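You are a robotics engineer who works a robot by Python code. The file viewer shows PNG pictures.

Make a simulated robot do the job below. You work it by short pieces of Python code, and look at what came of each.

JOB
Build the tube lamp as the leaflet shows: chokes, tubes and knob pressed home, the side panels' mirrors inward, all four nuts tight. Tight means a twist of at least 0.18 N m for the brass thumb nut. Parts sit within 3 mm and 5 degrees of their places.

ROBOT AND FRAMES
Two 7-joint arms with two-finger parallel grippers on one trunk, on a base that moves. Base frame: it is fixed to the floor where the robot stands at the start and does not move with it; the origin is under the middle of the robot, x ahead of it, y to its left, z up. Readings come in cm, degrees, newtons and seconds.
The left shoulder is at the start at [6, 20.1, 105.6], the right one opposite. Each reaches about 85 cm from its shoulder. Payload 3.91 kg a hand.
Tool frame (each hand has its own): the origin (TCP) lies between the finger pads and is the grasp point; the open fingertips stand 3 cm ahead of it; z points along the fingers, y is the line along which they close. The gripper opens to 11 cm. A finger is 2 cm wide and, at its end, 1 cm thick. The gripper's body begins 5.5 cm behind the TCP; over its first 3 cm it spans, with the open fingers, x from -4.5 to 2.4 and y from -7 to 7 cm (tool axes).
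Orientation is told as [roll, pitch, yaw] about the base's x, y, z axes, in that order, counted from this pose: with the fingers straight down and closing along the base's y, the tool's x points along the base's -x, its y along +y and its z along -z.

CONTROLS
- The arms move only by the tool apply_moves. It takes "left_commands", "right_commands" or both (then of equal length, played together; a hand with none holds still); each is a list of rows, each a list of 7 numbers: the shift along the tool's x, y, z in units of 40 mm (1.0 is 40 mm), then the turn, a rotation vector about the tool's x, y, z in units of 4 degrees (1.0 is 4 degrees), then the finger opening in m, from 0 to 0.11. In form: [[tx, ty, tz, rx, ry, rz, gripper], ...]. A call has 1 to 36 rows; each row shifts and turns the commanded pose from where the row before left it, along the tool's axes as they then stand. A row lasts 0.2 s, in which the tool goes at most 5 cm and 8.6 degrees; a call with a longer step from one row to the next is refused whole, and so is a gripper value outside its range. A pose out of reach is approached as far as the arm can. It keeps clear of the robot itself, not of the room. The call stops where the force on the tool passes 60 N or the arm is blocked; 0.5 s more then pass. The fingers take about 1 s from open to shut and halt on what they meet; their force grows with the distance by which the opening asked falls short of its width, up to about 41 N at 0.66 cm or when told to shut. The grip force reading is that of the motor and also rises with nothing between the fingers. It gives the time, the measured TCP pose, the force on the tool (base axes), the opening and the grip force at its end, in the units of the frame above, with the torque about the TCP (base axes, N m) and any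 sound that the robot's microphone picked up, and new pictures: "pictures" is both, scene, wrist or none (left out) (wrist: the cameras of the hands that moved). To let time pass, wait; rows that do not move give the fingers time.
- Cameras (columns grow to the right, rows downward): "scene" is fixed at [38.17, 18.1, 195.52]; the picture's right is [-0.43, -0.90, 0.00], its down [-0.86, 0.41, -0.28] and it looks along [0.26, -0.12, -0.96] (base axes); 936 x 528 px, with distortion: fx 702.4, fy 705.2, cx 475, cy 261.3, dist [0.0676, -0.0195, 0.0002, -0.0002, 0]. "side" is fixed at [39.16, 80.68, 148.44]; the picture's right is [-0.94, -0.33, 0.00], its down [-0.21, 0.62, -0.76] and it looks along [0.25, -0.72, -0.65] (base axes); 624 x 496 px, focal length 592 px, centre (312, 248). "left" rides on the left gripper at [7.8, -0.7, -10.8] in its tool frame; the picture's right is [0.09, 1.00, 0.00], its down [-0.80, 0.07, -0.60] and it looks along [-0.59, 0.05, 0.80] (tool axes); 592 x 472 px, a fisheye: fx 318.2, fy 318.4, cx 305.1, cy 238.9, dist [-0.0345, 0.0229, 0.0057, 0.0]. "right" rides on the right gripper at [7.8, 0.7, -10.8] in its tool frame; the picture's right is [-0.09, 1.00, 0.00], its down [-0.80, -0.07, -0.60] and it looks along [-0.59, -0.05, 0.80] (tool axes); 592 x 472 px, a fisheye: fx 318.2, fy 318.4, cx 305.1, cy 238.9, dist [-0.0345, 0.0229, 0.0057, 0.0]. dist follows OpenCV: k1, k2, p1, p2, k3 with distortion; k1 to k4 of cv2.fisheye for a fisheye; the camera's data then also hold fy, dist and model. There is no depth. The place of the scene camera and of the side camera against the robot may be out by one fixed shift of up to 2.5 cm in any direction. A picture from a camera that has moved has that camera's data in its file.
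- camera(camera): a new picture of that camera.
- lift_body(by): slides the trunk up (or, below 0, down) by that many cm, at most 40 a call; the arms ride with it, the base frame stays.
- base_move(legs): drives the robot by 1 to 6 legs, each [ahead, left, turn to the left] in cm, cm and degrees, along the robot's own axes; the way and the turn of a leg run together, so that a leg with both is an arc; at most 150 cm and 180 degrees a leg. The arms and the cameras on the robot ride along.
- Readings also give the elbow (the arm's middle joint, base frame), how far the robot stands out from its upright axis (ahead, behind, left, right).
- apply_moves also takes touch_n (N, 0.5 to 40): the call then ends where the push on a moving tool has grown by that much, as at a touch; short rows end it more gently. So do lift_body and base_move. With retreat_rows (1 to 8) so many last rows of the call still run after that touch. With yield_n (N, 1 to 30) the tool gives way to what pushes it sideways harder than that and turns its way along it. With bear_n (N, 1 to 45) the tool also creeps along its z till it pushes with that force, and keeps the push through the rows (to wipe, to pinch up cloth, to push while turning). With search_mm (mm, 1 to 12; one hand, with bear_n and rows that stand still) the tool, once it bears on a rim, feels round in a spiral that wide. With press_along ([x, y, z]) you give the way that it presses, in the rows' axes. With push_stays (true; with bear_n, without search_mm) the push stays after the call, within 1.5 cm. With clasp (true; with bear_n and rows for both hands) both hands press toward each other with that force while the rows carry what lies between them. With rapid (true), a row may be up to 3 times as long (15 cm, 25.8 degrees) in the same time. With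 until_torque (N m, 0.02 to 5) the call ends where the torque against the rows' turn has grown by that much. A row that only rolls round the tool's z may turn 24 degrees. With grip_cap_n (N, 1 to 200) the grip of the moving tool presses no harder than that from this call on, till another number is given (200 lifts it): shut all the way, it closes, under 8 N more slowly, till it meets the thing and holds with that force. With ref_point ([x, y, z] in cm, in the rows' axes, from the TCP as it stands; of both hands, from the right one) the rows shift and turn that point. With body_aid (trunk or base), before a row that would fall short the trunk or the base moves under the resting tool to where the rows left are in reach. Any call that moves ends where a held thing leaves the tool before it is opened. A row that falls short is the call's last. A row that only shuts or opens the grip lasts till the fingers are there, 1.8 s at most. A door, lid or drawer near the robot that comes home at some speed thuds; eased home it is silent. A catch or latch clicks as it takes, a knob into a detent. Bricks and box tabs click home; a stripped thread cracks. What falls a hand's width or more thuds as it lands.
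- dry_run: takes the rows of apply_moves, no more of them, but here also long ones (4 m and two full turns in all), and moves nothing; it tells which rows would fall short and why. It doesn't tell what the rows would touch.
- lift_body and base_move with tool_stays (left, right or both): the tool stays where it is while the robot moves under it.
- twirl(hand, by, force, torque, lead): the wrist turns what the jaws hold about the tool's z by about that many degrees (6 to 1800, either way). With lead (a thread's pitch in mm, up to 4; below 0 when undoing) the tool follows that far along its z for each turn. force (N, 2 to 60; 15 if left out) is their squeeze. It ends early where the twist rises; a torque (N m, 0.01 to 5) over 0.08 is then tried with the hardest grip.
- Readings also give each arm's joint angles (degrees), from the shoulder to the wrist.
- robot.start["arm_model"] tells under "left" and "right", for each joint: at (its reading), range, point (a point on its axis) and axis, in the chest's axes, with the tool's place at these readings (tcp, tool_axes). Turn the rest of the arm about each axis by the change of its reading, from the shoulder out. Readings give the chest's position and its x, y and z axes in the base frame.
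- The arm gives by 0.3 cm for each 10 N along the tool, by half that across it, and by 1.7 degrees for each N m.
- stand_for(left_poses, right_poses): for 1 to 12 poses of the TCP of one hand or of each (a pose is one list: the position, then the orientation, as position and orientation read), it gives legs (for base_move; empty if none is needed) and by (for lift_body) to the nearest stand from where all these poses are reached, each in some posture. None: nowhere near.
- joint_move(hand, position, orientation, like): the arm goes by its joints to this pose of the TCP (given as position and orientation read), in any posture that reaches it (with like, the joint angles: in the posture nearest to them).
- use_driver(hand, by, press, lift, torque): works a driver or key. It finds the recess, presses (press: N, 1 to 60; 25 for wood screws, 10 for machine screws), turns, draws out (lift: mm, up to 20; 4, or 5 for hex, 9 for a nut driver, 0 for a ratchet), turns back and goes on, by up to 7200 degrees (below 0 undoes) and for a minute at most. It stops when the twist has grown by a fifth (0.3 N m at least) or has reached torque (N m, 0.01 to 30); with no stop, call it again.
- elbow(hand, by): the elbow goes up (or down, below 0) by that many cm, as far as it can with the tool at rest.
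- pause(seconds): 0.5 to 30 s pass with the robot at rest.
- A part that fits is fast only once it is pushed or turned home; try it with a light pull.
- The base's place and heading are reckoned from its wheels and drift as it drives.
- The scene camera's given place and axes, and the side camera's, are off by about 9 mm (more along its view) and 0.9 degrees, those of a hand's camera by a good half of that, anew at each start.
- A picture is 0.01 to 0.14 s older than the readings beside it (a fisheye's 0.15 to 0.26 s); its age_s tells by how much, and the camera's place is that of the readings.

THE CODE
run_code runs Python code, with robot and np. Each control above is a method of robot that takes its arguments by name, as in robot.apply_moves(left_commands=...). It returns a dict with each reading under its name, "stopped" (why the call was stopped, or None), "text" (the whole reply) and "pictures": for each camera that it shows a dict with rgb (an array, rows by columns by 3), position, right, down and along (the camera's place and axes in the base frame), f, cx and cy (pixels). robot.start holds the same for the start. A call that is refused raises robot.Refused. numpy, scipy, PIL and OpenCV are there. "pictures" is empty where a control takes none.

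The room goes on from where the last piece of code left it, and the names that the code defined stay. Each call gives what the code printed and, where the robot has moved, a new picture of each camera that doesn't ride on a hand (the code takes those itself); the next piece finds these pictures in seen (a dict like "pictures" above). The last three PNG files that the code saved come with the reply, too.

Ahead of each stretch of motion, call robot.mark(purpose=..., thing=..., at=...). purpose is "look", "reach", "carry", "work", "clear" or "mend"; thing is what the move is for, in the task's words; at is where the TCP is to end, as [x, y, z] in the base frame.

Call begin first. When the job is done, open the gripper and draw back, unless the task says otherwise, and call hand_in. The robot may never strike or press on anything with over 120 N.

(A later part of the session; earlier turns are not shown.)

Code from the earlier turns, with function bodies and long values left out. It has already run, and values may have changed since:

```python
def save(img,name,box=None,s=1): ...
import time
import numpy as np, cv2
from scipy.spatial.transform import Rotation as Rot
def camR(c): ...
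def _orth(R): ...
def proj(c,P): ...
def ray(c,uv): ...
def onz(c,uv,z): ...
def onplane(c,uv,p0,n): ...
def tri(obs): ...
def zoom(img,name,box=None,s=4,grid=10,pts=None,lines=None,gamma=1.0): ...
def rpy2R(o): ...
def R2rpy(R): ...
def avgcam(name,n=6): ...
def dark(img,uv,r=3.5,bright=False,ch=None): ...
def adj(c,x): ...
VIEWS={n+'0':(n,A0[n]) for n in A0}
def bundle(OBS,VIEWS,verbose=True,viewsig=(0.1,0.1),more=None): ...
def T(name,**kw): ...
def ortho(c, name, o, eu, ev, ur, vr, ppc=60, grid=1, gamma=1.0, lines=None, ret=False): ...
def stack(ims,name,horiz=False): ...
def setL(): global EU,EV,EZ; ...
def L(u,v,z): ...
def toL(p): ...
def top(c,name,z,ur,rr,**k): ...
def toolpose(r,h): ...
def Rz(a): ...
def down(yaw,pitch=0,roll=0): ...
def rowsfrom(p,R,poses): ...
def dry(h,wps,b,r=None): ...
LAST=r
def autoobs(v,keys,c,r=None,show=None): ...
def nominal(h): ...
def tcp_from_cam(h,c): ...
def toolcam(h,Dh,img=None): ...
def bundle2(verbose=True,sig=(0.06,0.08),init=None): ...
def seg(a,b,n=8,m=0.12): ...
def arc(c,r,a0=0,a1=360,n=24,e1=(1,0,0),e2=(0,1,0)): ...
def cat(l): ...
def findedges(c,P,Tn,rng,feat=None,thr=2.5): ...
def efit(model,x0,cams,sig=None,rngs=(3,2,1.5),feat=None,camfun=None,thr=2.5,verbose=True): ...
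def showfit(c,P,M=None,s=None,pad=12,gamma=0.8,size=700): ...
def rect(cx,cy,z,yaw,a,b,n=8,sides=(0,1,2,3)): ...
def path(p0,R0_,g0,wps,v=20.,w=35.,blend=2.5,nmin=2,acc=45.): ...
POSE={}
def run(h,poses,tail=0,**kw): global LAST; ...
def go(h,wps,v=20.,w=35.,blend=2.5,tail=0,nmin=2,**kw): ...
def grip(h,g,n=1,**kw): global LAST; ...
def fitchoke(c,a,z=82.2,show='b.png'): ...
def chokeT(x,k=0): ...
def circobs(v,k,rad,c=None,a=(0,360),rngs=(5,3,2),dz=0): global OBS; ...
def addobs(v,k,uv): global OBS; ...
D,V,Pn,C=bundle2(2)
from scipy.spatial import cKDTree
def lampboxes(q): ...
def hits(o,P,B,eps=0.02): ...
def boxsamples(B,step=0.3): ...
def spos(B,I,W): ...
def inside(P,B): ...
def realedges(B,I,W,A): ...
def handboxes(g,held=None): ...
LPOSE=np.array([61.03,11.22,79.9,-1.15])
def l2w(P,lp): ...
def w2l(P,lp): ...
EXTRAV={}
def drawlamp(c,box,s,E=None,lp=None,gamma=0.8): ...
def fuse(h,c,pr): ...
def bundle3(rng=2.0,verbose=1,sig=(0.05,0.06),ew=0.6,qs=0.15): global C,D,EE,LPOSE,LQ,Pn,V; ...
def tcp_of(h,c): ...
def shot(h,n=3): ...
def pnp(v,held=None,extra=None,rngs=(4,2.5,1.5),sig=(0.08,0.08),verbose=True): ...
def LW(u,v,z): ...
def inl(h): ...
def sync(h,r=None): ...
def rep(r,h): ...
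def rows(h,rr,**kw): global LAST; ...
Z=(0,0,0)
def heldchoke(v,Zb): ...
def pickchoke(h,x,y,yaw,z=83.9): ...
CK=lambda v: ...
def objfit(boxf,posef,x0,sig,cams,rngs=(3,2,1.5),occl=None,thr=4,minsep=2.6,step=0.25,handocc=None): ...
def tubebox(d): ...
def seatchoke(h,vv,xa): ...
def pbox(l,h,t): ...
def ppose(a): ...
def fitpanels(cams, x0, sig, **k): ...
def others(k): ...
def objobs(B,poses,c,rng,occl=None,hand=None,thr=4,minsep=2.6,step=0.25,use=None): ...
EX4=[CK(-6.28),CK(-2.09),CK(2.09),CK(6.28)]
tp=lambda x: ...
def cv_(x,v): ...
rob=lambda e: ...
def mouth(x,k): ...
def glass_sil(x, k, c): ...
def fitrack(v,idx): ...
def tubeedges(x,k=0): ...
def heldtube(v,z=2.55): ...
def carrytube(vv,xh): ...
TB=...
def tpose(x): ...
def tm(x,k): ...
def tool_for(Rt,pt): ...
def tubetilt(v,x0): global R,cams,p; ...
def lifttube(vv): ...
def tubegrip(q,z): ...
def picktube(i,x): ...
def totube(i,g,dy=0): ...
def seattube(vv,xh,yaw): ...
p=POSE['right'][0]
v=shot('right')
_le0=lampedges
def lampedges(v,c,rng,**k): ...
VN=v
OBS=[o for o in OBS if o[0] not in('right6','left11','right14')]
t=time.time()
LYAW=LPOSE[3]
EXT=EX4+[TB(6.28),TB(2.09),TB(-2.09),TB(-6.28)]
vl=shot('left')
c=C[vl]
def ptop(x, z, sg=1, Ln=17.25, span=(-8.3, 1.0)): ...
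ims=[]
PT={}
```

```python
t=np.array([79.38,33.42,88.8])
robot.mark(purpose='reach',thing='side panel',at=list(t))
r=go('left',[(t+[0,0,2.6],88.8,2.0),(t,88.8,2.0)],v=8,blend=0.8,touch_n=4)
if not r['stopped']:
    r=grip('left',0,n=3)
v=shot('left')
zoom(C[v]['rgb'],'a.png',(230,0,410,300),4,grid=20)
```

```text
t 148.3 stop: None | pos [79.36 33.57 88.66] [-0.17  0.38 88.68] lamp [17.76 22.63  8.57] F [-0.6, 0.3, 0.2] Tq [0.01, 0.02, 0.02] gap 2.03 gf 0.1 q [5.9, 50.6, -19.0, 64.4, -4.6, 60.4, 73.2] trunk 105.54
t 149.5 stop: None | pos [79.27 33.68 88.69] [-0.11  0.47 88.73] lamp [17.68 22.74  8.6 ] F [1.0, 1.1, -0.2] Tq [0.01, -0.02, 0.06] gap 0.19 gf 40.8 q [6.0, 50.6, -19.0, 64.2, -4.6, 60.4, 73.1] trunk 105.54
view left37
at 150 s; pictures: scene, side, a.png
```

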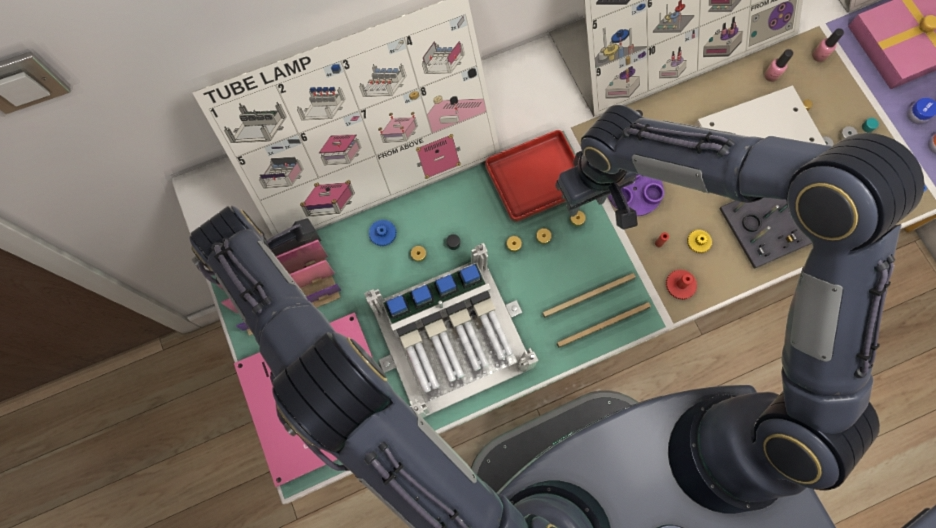

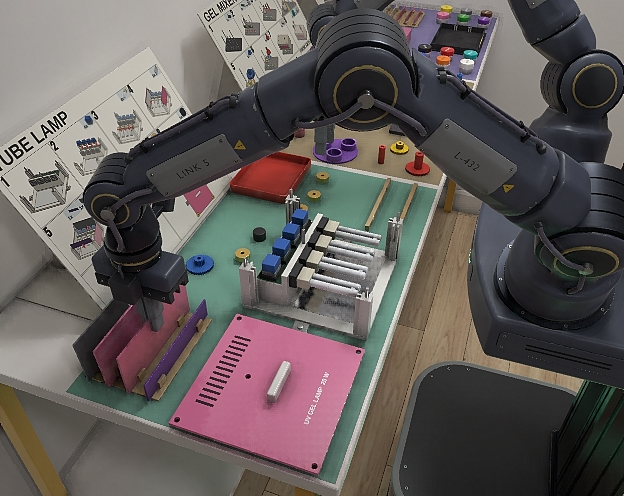

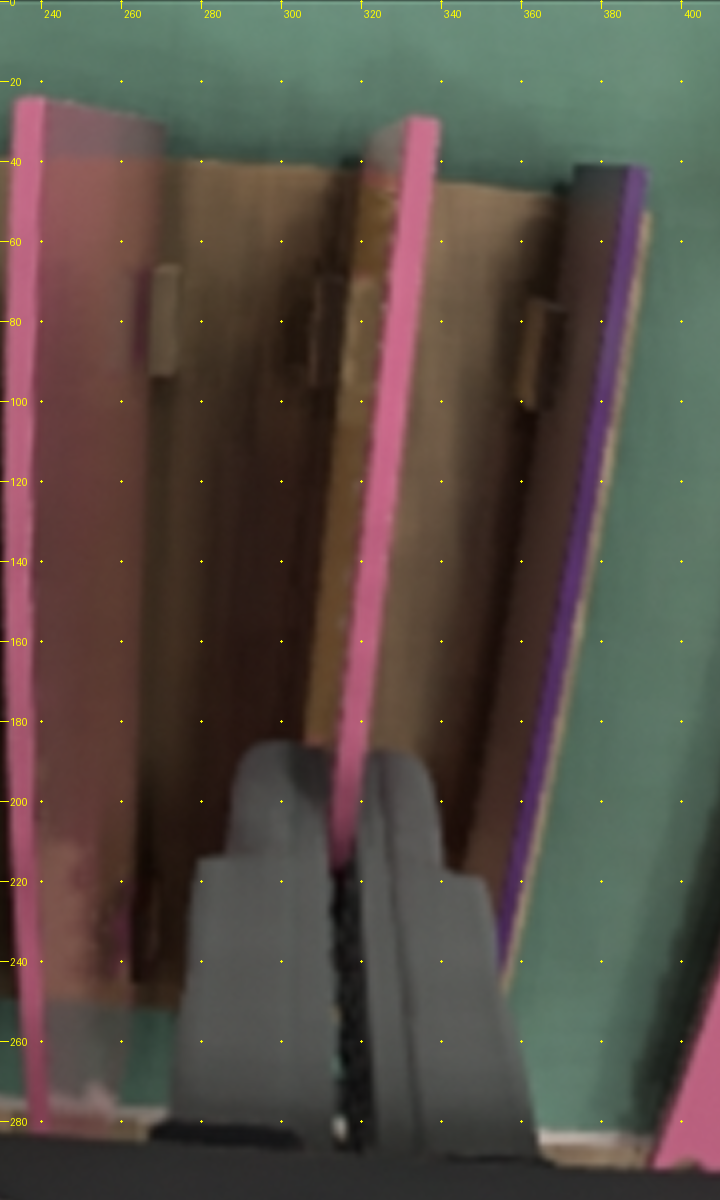

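```python
VG=v;p=POSE['left'][0];t=LW(0.15,9.47,17.4)
robot.mark(purpose='carry',thing='side panel',at=list(t))
r=go('left',[((p[0],p[1],98.0),88.8,0),((p[0]-1.5,p[1]-1,100.3),84,0),((t[0],t[1],100.3),LYAW,0),(t,LYAW,0)],v=18,w=40,blend=1.2,tail=2)
PANEL_HELD=[(-9,9,-.3,.3,0.7,8.7)]
v=shot('left');E=pnp(v,PANEL_HELD,EXT)
drawlamp(C[v],(40,0,440,300),3.8,E).save('a.png')
cs=dict(C['side0']);cs['rgb']=avgcam('side',3)[0]['rgb'];cz=dict(C['scene0']);cz['rgb']=avgcam('scene',3)[0]['rgb']
stack([zoom(cs['rgb'],None,(225,190,395,345),4.5),zoom(cz['rgb'],None,(340,265,470,430),4.5)],'c.png',True)
```

```text
t 153.4 stop: None | pos [61.43 20.71 97.42] [ 0.09 -0.1  -1.28] lamp [ 0.09  9.41 17.34] F [0.4, 0.0, -0.8] Tq [0.0, 0.02, 0.02] gap 0.19 gf 41.4 q [-5.2, 16.9, -5.0, 111.1, -23.3, 54.2, 13.1] trunk 105.43
view left38
pnp [-0.02  0.12  0.01 -0.02 -0.02  0.02] n 392 med 0.22 tcp in lamp [ 0.2  9.4 17.4] [ 0.09 -0.12 -1.3 ]
at 153 s; pictures: scene, side, a.png, c.png
```

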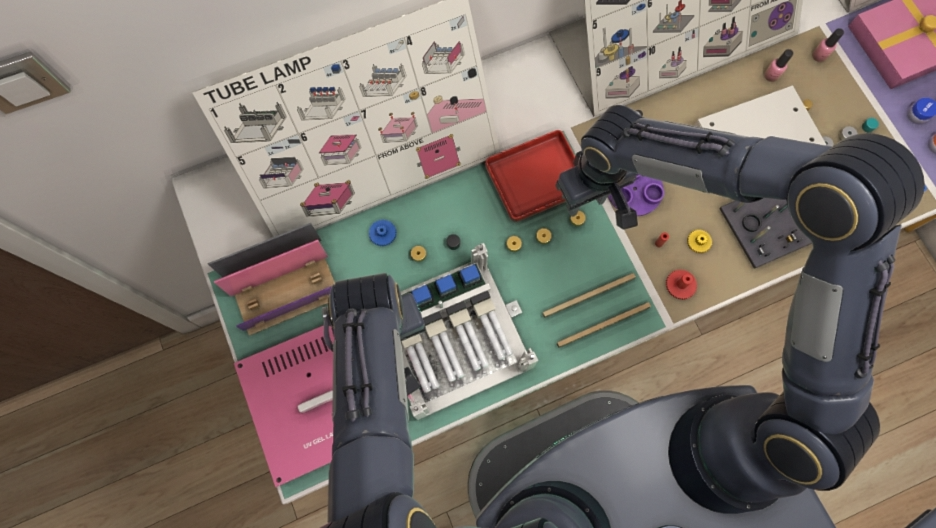

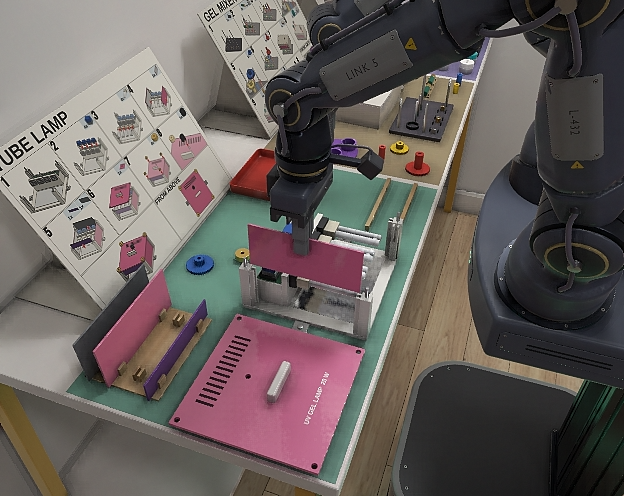

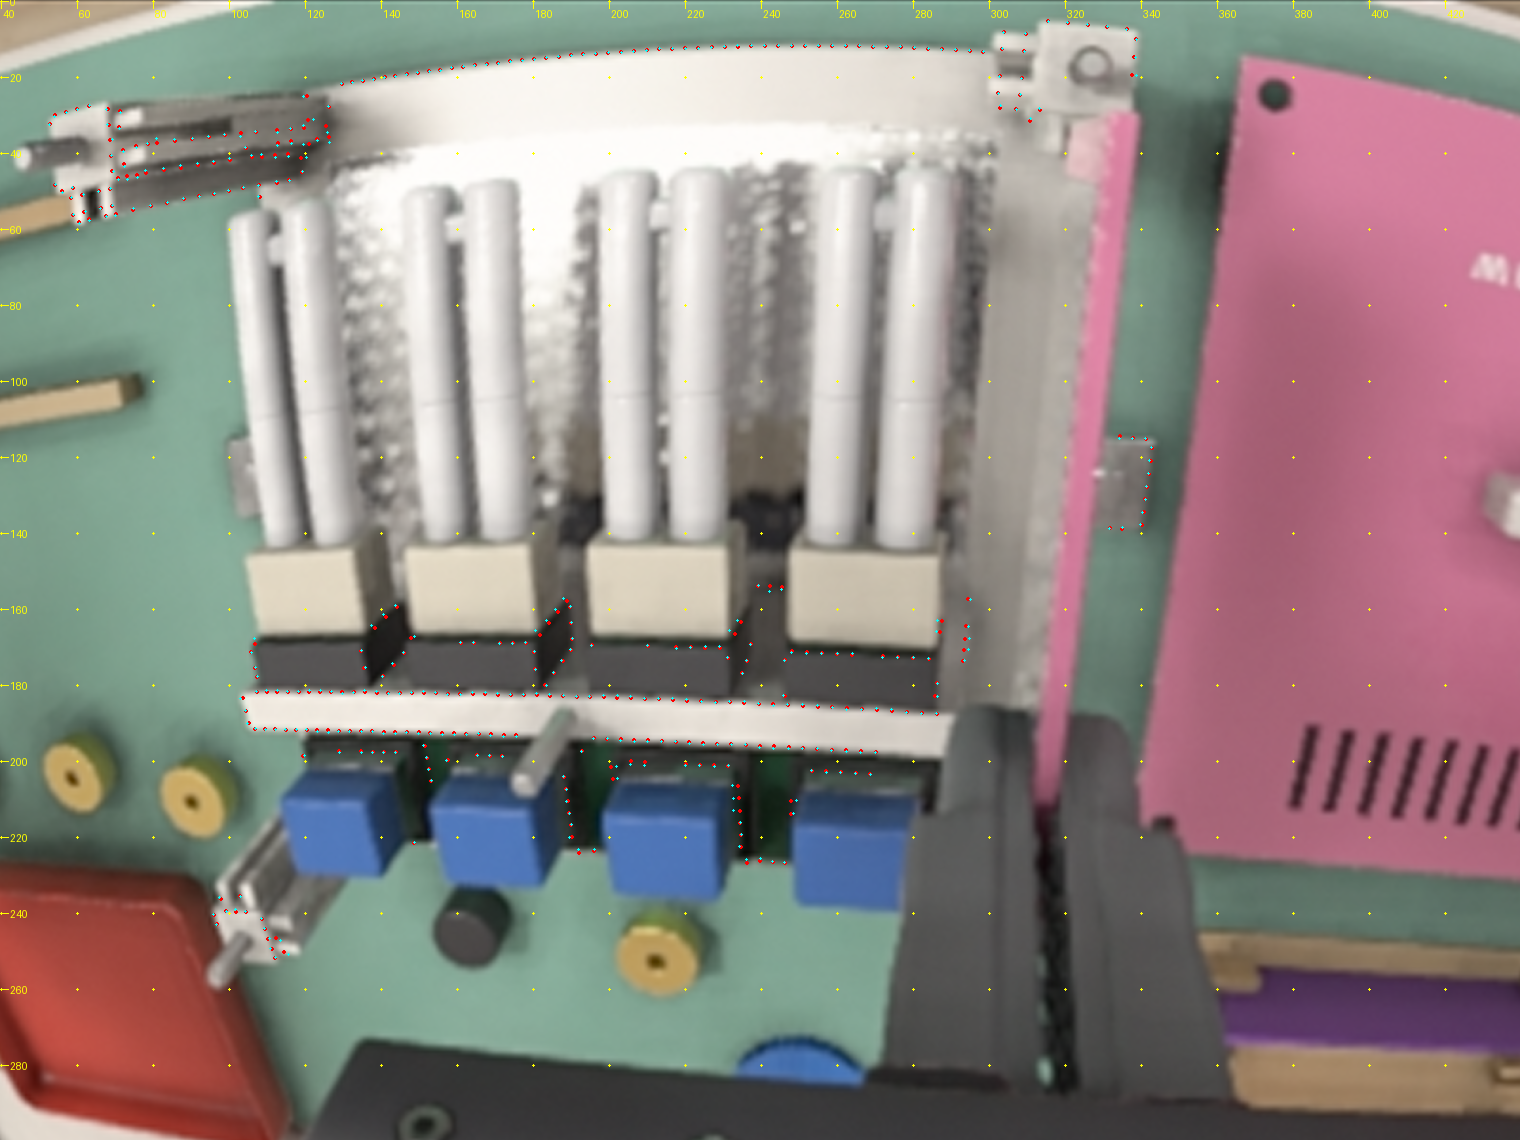

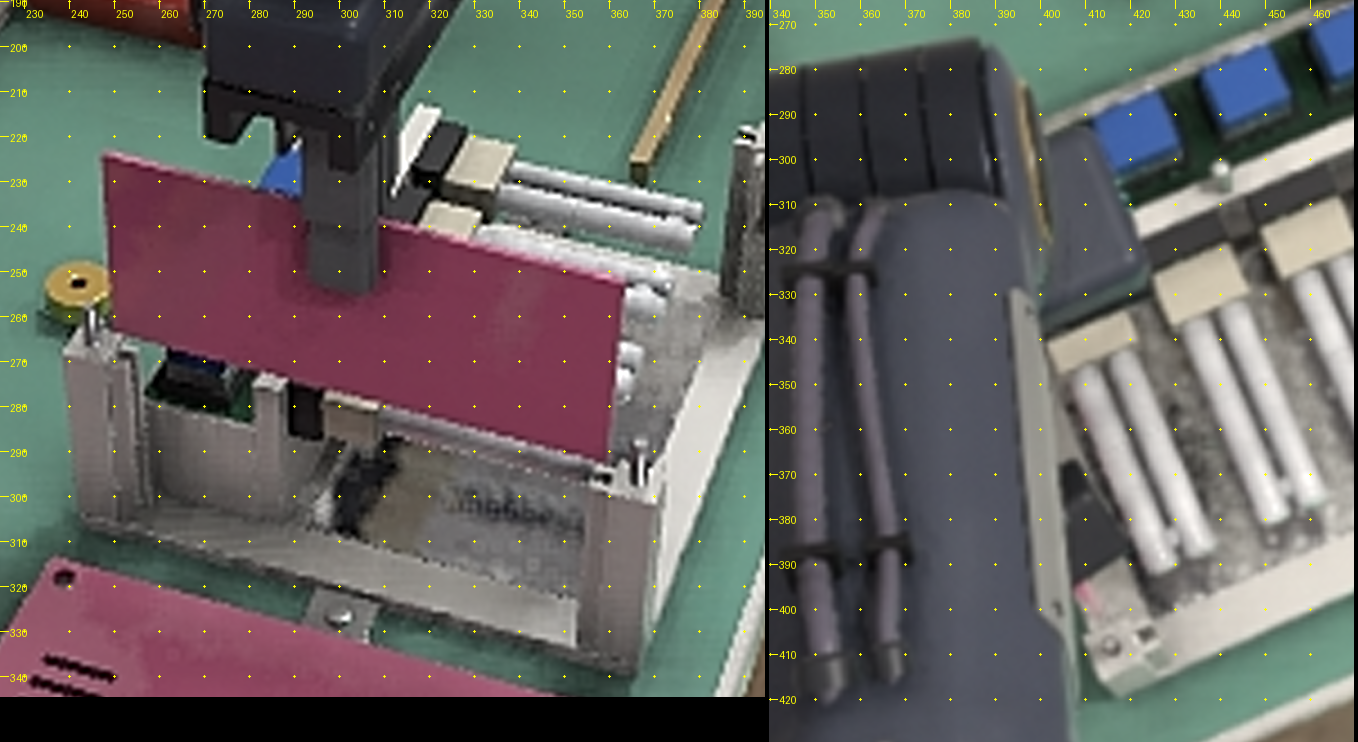

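```python
def ptool(x): return Rot.from_euler('zyx',x[3:6],degrees=True).as_matrix(),np.array(x[:3])
def panelfit(v,x0,sig,vg=None,fixed=('side',),rngs=(4,3,2,1.5),bottom=True,sidex=(-8.4,8.4),sedges='tbe'):
    # x: X,Y,Ztop,yaw,pitch,roll,length,height  (tool frame)
    h=VIEWS[v][0];p,R=tcp_of(h,C[v]);cams={'hand':toolcam(h,D[h],C[v]['rgb'])}
    if vg: cams['grasp']=toolcam(h,D[h],C[vg]['rgb'])
    for k in fixed:
        cams[k]=dict(C[k+'0']);cams[k]['rgb']=avgcam(k,3)[0]['rgb']
    def m(x,k):
        Q,o=ptool(x);l,H=x[6]/2,x[7];t=0.15
        if k in('hand','grasp'):
            f=lambda *a:o+Q@np.array(a)
            e=[seg(f(2,s*t,0),f(l-.2,s*t,0),16,0) for s in(-1,1)]+[seg(f(l,-.07,0),f(l,.07,0),6,0)]
            if k=='grasp' or (bottom and not vg): e+=[seg(f(-1.5,-t,H),f(l-1,-t,H),20,0)]
            e+=[seg(f(l,-t,H*.25),f(l,-t,H*.8),6,0)]
            return cat(e)
        f=lambda *a:p+R@(o+Q@np.array(a));s=np.sign((Q.T@(R.T@(cams[k]['position']-p)-o))[1]);sx=np.sign((R.T@(cams[k]['position']-p))[0])
        e=[]
        if 't' in sedges: e+=[seg(f(sidex[0],-s*t,0),f(-3,-s*t,0),12,0),seg(f(3,-s*t,0),f(sidex[1],-s*t,0),12,0)]
        if 'b' in sedges: e+=[seg(f(sidex[0],s*t,H),f(sidex[1],s*t,H),24,0)]
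        if 'e' in sedges: e+=[seg(f(-sx*l,s*t,0),f(-sx*l,s*t,H),12),seg(f(sx*l,-s*t,0),f(sx*l,-s*t,H),12)]
        return cat(e)
    x,M=efit(m,x0,cams,sig=sig,rngs=rngs,thr=2)
    stack([showfit(cams[k],m(x,k)[0],M[k],size=800,pad=10) for k in cams],'b.png',True)
    Q,o=ptool(x)
    for nm,a in [('near bottom',(x[6]/2,0,x[7])),('far bottom',(-x[6]/2,0,x[7])),('near top',(x[6]/2,0,0)),('far top',(-x[6]/2,0,0))]:
        print(nm,w2l(p+R@(o+Q@np.array(a)),LPOSE).round(2))
    return x
xp=panelfit(v,[0.2,0.05,0.9,0,0,0,17.22,7.5],[.4,.15,.15,.5,.5,.5,.1,.15],vg=VG)
```

```text
x [ 0.151  0.036  1.172  0.174 -0.465  0.278 17.091  7.341] sd [0.011 0.006 0.015 0.053 0.103 0.045 0.02  0.022] n 179 med 0.15
near bottom [-8.42  9.46  8.8 ]
far bottom [8.67 9.36 8.97]
near top [-8.5   9.49 16.14]
far top [ 8.59  9.39 16.31]
at 153 s; pictures: b.png
```

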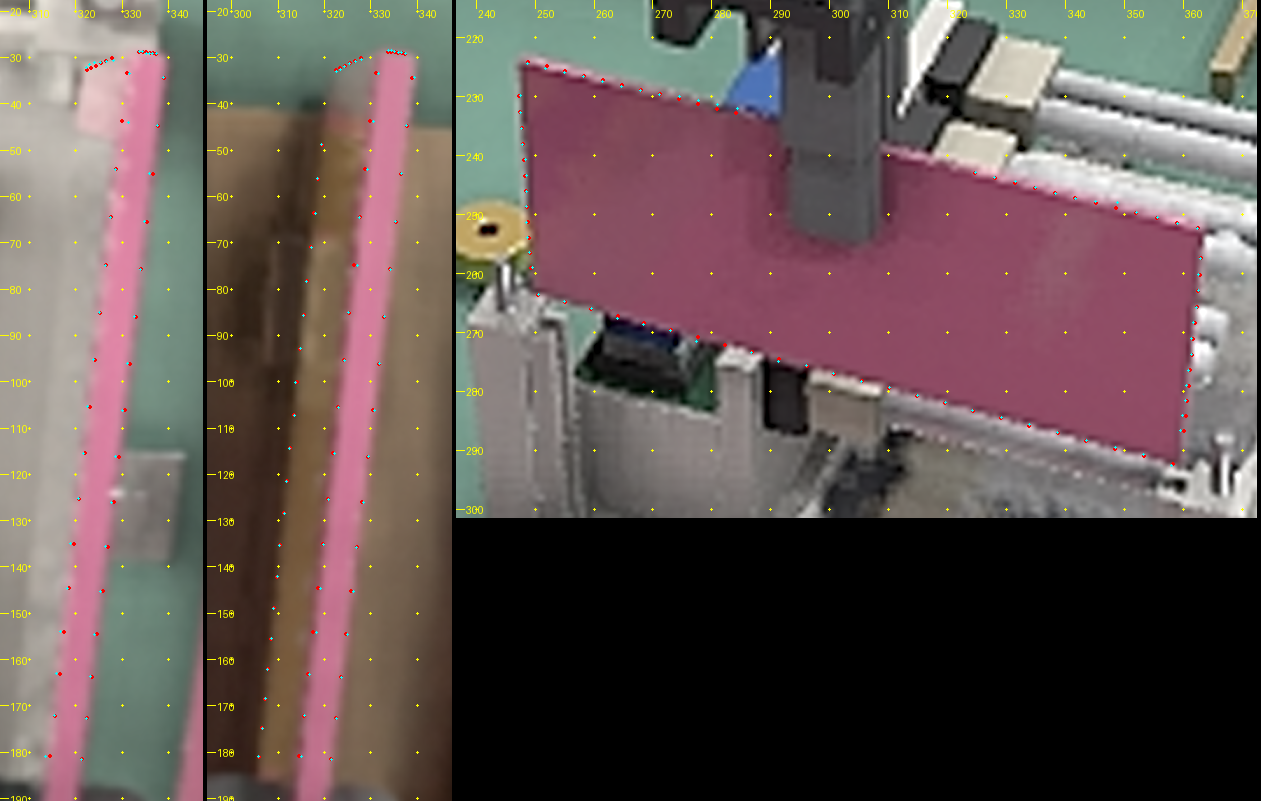

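```python
def panelpose(x,u,v_,zb,yaw):
    # tool pose that puts the panel's bottom middle at lamp (u,v,zb); yaw: hand yaw against the lamp
    Q,o=ptool(x);Rp=down(LYAW+yaw);Rw=Rp@Q.T
    return LW(u,v_,zb+x[7])-Rw@o,Rw,0
def seatpanel(h,x,u,v_,yaw,zend,name):
    robot.mark(purpose='work',thing=name,at=list(panelpose(x,u,v_,zend,yaw)[0]))
    r=go(h,[panelpose(x,u,v_,8.5,yaw),panelpose(x,u,v_,7.2,yaw)],v=1.5,blend=0.2,touch_n=3)
    if r['stopped'] or r[h+'_ft_force'][2]>2.5: return r
    r=go(h,[panelpose(x,u,v_,zend+0.6,yaw)],v=2.5,touch_n=5)
    if r['stopped']: return r
    return go(h,[panelpose(x,u,v_,zend-0.2,yaw)],v=1.2,touch_n=5,tail=1)
r=seatpanel('left',xp,0,9.47,0,0.46,'side panel')
v=shot('left');E=pnp(v,PANEL_HELD,EXT)
Q,o=ptool(xp);print('bottom',w2l(POSE['left'][0]+POSE['left'][1]@(o+Q@np.array([0,0,xp[7]])),LPOSE).round(2))
zoom(C[v]['rgb'],'a.png',(180,0,420,300),4,grid=20)
```

```text
t 155.0 stop: None | pos [61.31 20.76 95.82] [ 0.3   0.36 -0.79] lamp [-0.03  9.46 15.73] F [0.2, -0.1, -0.2] Tq [0.01, 0.0, 0.0] gap 0.19 gf 41.1 q [-4.8, 18.8, -5.5, 112.1, -23.9, 51.8, 14.0] trunk 105.43
t 158.0 stop: None | pos [61.58 20.69 89.67] [ 0.36  0.45 -0.88] lamp [0.25 9.4  9.59] F [-1.1, 2.0, 0.5] Tq [-0.01, 0.03, -0.09] gap 0.19 gf 41.2 q [-2.9, 27.0, -7.5, 114.4, -26.5, 40.9, 15.7] trunk 105.43
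t 159.5 stop: stopped in row 5 (left hand): the force on the tool changed by as much as was asked; the commanded pose now lies on the row's line, as far along as the tool got | pos [61.51 20.71 89.12] [ 0.37  0.51 -0.96] lamp [0.17 9.42 9.03] F [-0.9, 0.9, 0.0] Tq [0.03, -0.01, -0.03] gap 0.19 gf 41.0 q [-2.7, 27.7, -7.7, 114.7, -26.8, 39.8, 15.9] trunk 105.43
   > stopped in row 5 (left hand): the force on the tool changed by as much as was asked; the commanded pose now lies on the row's line, as far along as the tool got
view left39
pnp [-0.04  0.09 -0.01  0.1   0.02 -0.04] n 308 med 0.24 tcp in lamp [0.22 9.38 9.08] [ 0.35  0.61 -0.91]
bottom [0.04 9.43 0.57]
at 160 s; pictures: scene, side, a.png
```

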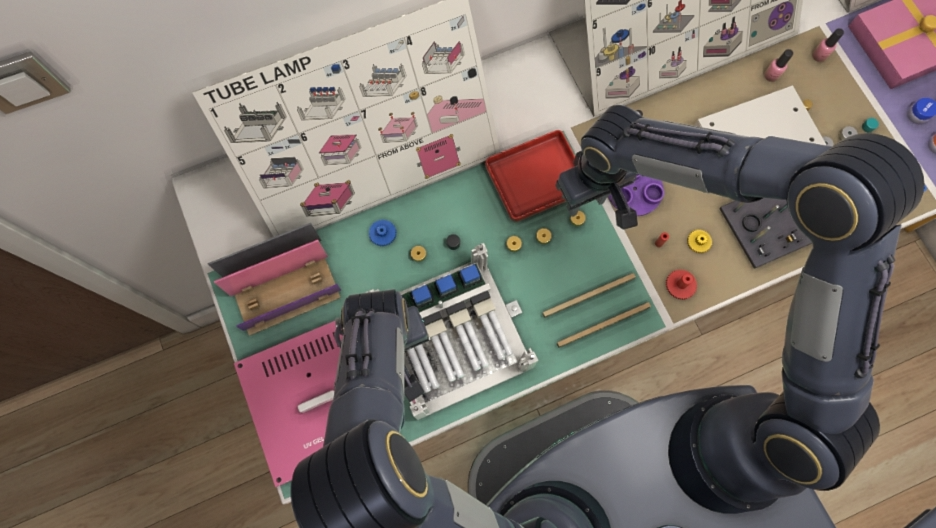

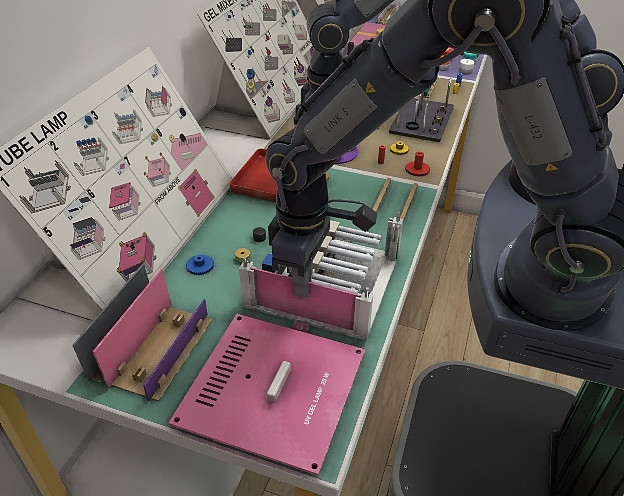

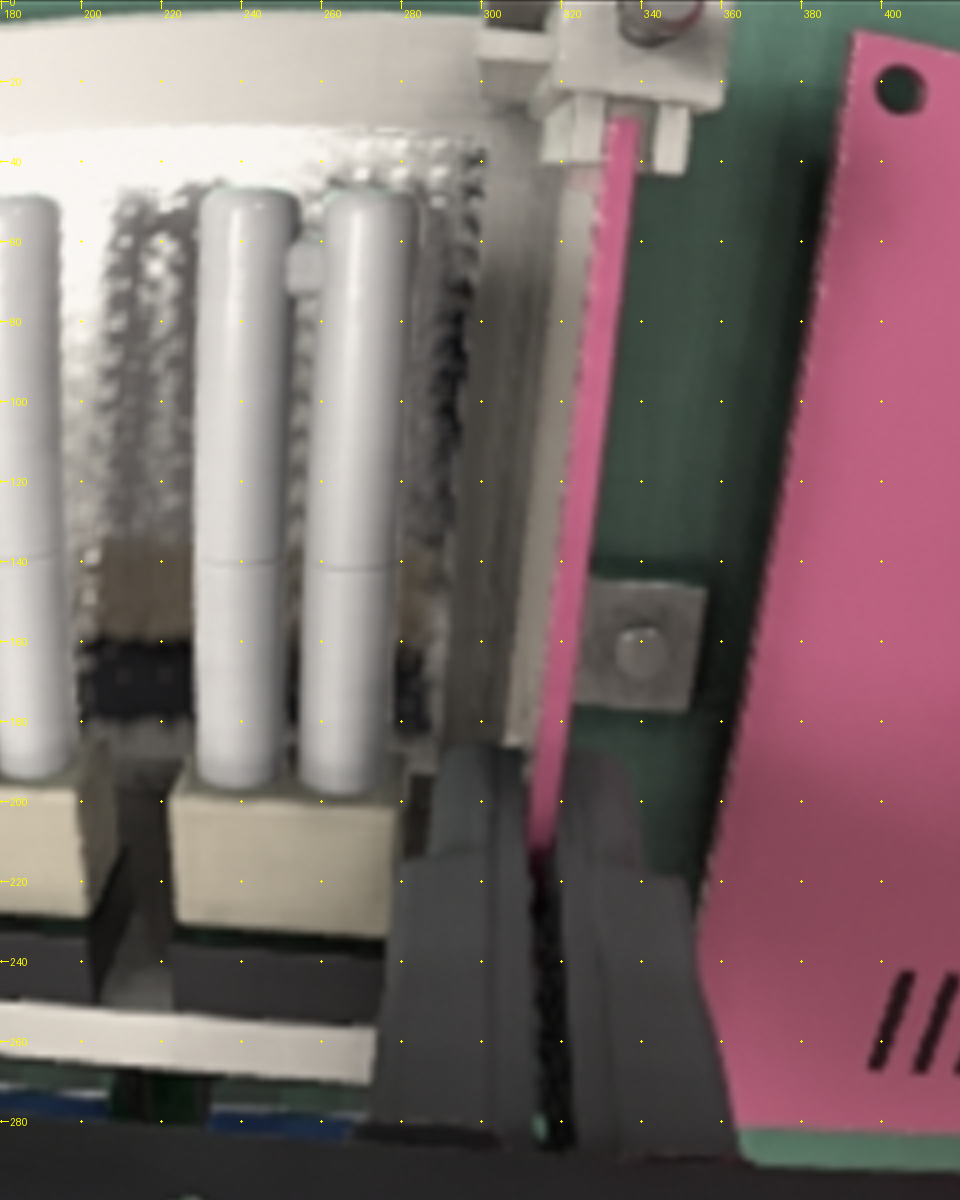

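```python
p=POSE['left'][0]
robot.mark(purpose='clear',thing='side panel',at=[p[0],p[1],94.5])
grip('left',0.75);p=POSE['left'][0]
robot.mark(purpose='reach',thing='side panel',at=[82.7,33.35,92.2])
r=go('left',[((p[0],p[1],94.8),LYAW,0.75),((82.7,33.35,94.5),-91.2,2.2),((82.7,33.35,92.2),-91.2,2.2)],w=40,blend=1.5,tail=2)
v=shot('left');c=C[v]
m=lambda x,kk:ptop(x,87.7,-1,17.15)
x,M=efit(m,[83.0,33.35,-1.2,.3],{0:c},sig=[.5,.5,1,.03],rngs=(6,4,2,1.5),thr=1.5)
showfit(c,m(x,0)[0],M[0],pad=14,size=800).save('b.png');zoom(c['rgb'],'a.png',(130,0,530,300),3,grid=20);print(POSE['left'][0])
```

```text
t 160.5 stop: None | pos [61.52 20.69 89.08] [ 0.36  0.59 -0.96] lamp [0.18 9.4  9.  ] F [0.4, 0.2, -0.3] Tq [-0.01, -0.01, -0.02] gap 0.74 gf 0.1 q [-2.7, 27.8, -7.7, 114.6, -26.8, 39.9, 15.8] trunk 105.43
t 164.5 stop: None | pos [82.83 33.38 92.25] [ 7.000e-02  1.900e-01 -9.114e+01] lamp [21.24 22.51 12.16] F [0.5, 0.7, -0.5] Tq [-0.01, 0.0, -0.03] gap 2.13 gf 0.1 q [18.0, 53.3, 11.6, 51.5, -30.4, 73.7, -94.4] trunk 105.44
view left40
x [83.181 33.347 -1.164  0.   ] sd [0.005 0.008 0.062 0.006] n 45 med 0.13
[82.82873212 33.37758926 92.25253618]
at 165 s; pictures: scene, side, b.png, a.png
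```

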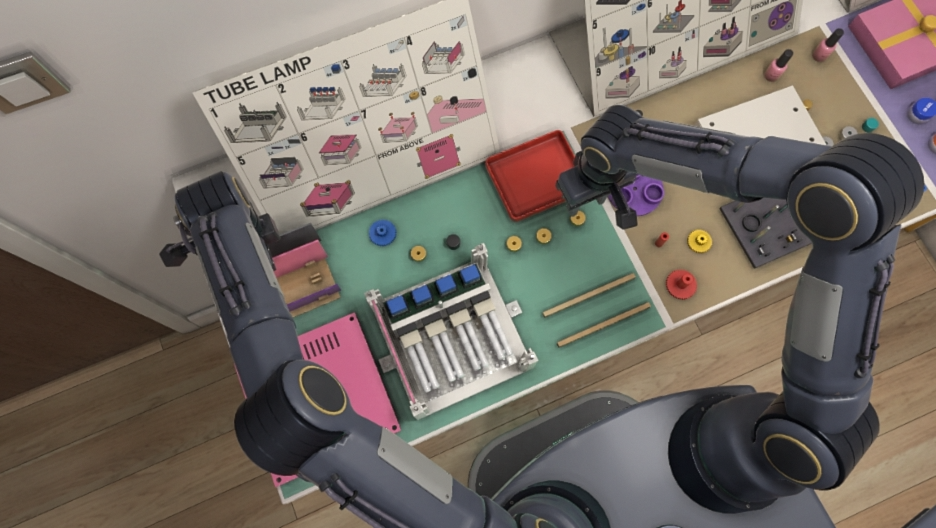

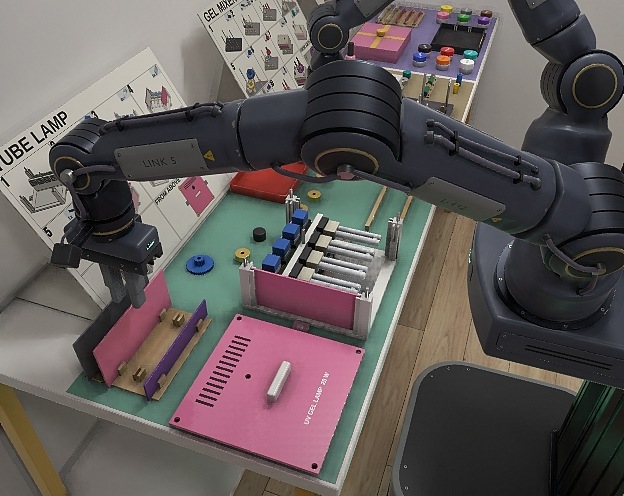

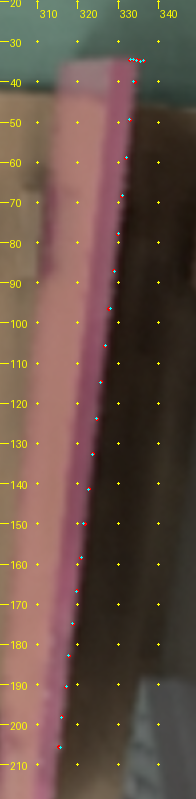

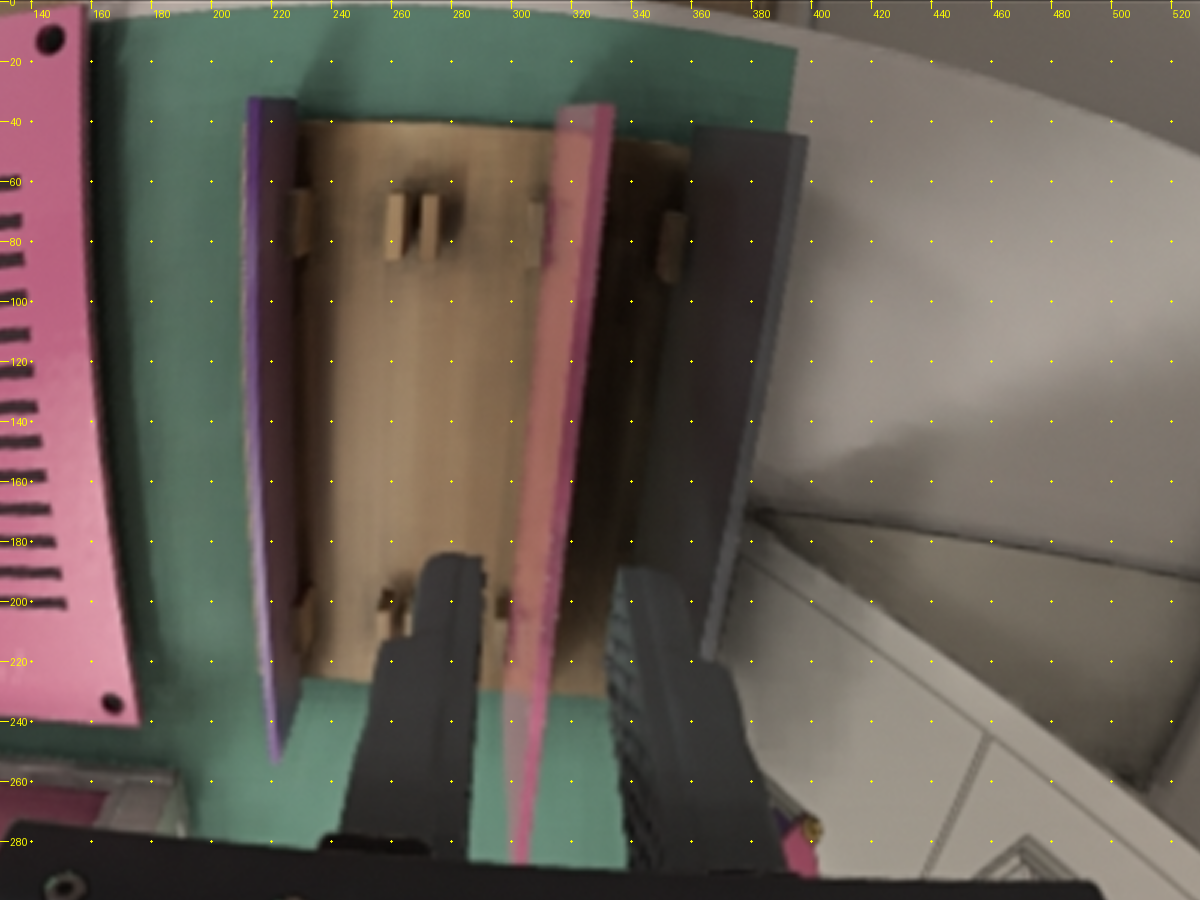

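```python
cl=onz(c,[(261.5,75),(272.8,75)],81.7);print(cl.round(2))
sx=cl[:,0].mean()+3.2-0.021*(cl[:,1].mean()-33.35);print(sx)
t=np.array([np.clip(sx,82.5,82.8),33.35,88.75])
robot.mark(purpose='reach',thing='side panel',at=list(t))
r=go('left',[(t+[0,0,2.3],-91.2,2.0),(t,-91.2,2.0)],v=8,blend=0.8,touch_n=4)
assert not r['stopped']
r=grip('left',0,n=3)
VG=shot('left');p=POSE['left'][0];t=LW(0,-9.47,17.4)
robot.mark(purpose='carry',thing='side panel',at=list(t))
r=go('left',[((p[0],p[1],98.0),-91.2,0),((p[0]-1.5,p[1]-1,100.5),-87,0),((t[0],t[1],100.5),LYAW,0),(t,LYAW,0)],v=18,w=40,blend=1.2,tail=2)
PL=lambda v:(-8.65,8.65,v-.2,v+.2,.4,7.95)
EXP=EXT+[PL(9.47)]
v=shot('left');E=pnp(v,PANEL_HELD,EXP)
drawlamp(C[v],(200,0,592,300),3.8,E).save('a.png')
cs=dict(C['side0']);cs['rgb']=avgcam('side',3)[0]['rgb'];cz=dict(C['scene0']);cz['rgb']=avgcam('scene',3)[0]['rgb']
stack([zoom(cs['rgb'],None,(260,130,430,285),4.5),zoom(cz['rgb'],None,(450,215,580,380),4.5)],'c.png',True)
```

```text
[[79.23 38.96 81.7 ]
 [79.99 38.97 81.7 ]]
82.6917768908405
t 166.3 stop: None | pos [82.62 33.4  88.65] [-1.800e-01  5.000e-02 -9.115e+01] lamp [21.03 22.52  8.56] F [0.0, 0.9, 0.2] Tq [0.0, 0.0, 0.0] gap 1.98 gf 0.0 q [19.1, 55.7, 11.0, 53.2, -30.8, 69.6, -94.0] trunk 105.44
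t 167.5 stop: None | pos [82.6  33.42 88.66] [  0.33  -0.12 -91.1 ] lamp [21.01 22.54  8.58] F [-0.5, 0.0, 0.3] Tq [0.02, 0.01, 0.04] gap 0.18 gf 41.0 q [19.3, 55.4, 11.2, 53.6, -30.7, 69.1, -94.1] trunk 105.44
view left41
t 172.4 stop: None | pos [60.85  1.69 97.64] [ 0.1   0.43 -1.52] lamp [-0.11 -9.61 17.55] F [-0.5, 0.5, -0.4] Tq [-0.01, 0.03, 0.0] gap 0.18 gf 41.5 q [-28.5, 30.1, 0.1, 105.8, -21.3, 56.1, 40.8] trunk 105.48
view left42
pnp [-0.03  0.04  0.02 -0.07  0.07 -0.05] n 372 med 0.22 tcp in lamp [-0.05 -9.61 17.57] [ 0.14  0.36 -1.44]
at 172 s; pictures: scene, side, a.png, c.png
```

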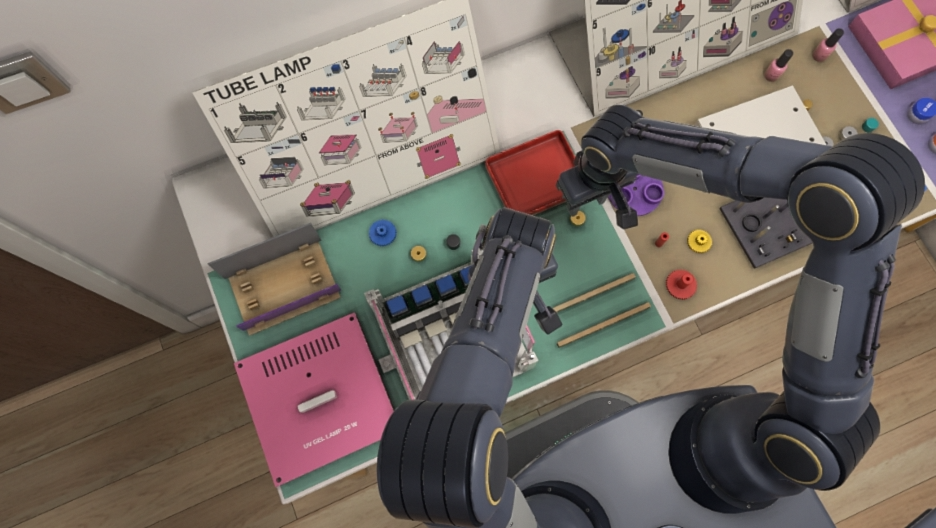

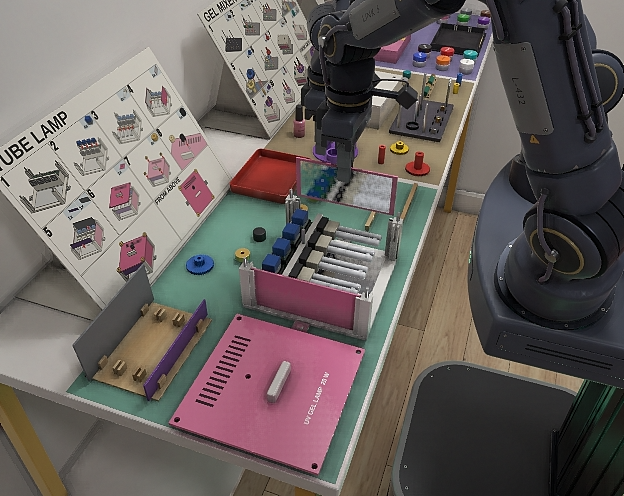

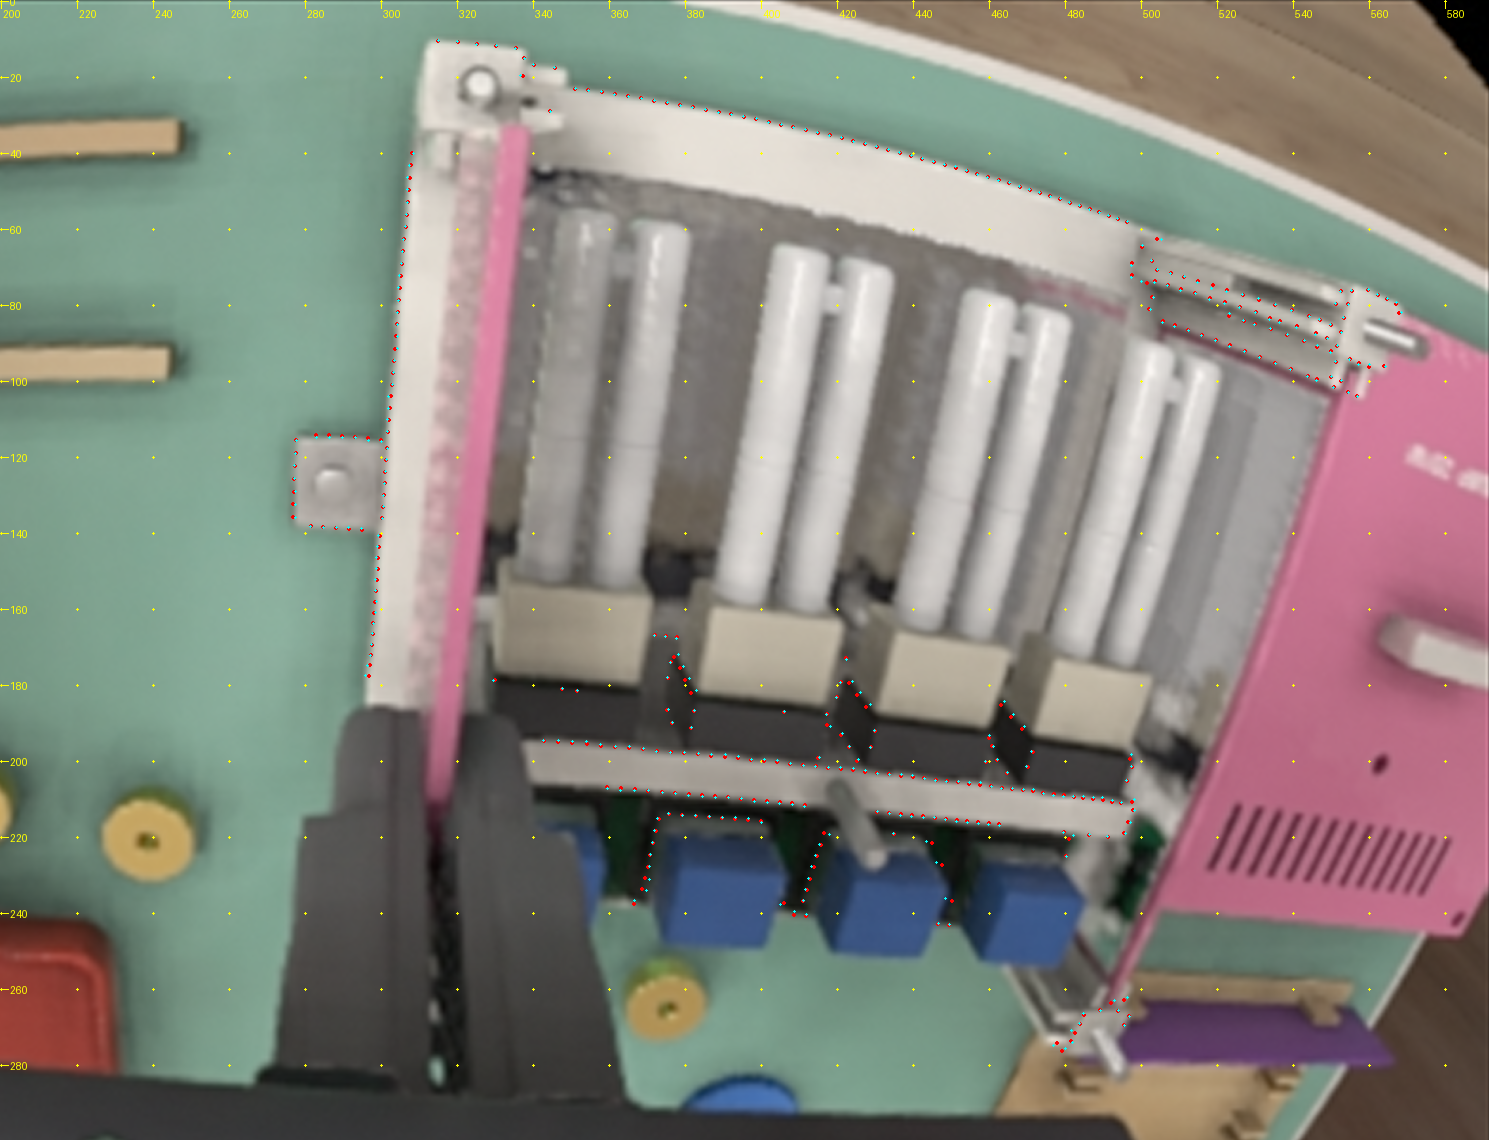

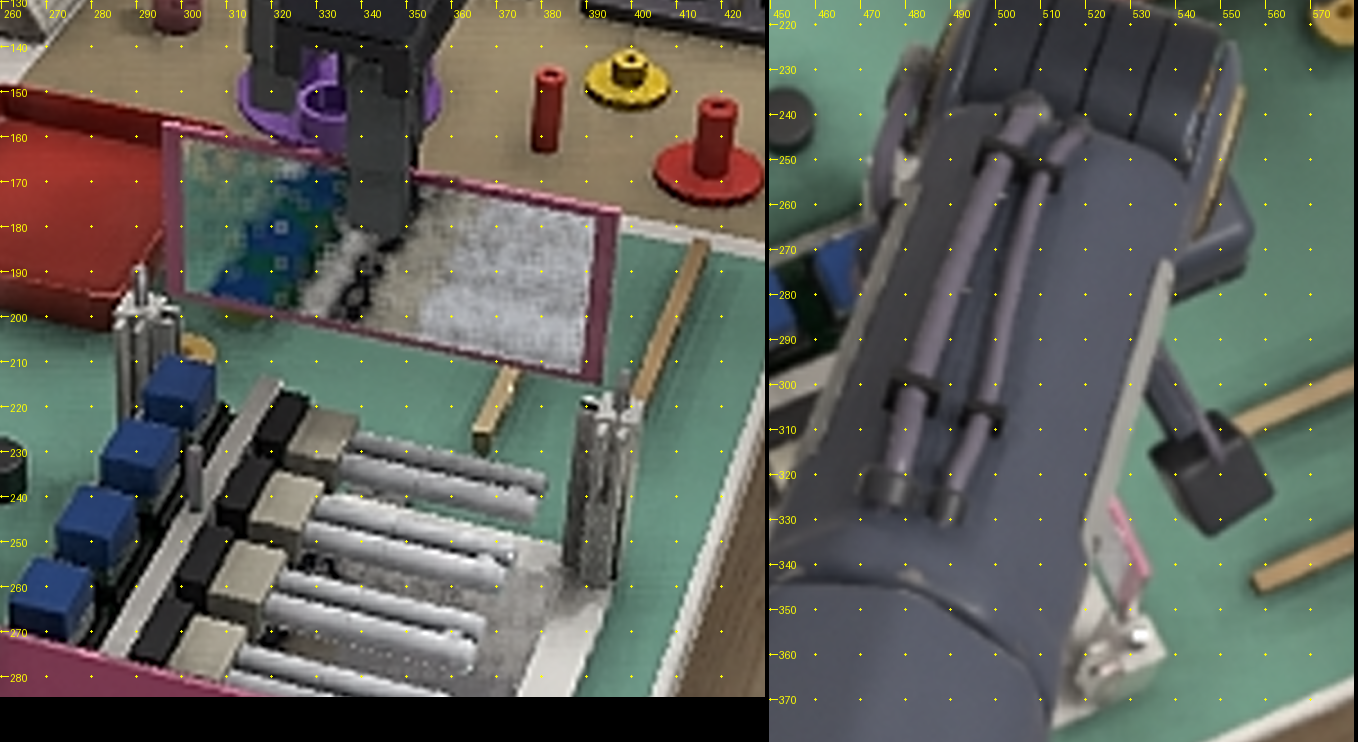

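```python
xp=panelfit(v,[-0.05,0.04,1.1,0.1,0,0.2,17.1,7.35],[.4,.1,.15,.4,.4,.4,.02,.02],vg=VG,rngs=(2,1.5,1.2,1.0))
```

```text
x [-1.3000e-02  6.8000e-02  1.1250e+00  1.6700e-01 -1.8700e-01 -1.7000e-01
  1.7145e+01  6.9980e+00] sd [0.011 0.005 0.017 0.051 0.109 0.065 0.02  0.024] n 174 med 0.19
near bottom [-8.64 -9.43  9.47]
far bottom [ 8.51 -9.58  9.42]
near top [-8.62 -9.47 16.47]
far top [ 8.53 -9.61 16.42]
at 172 s; pictures: b.png
```

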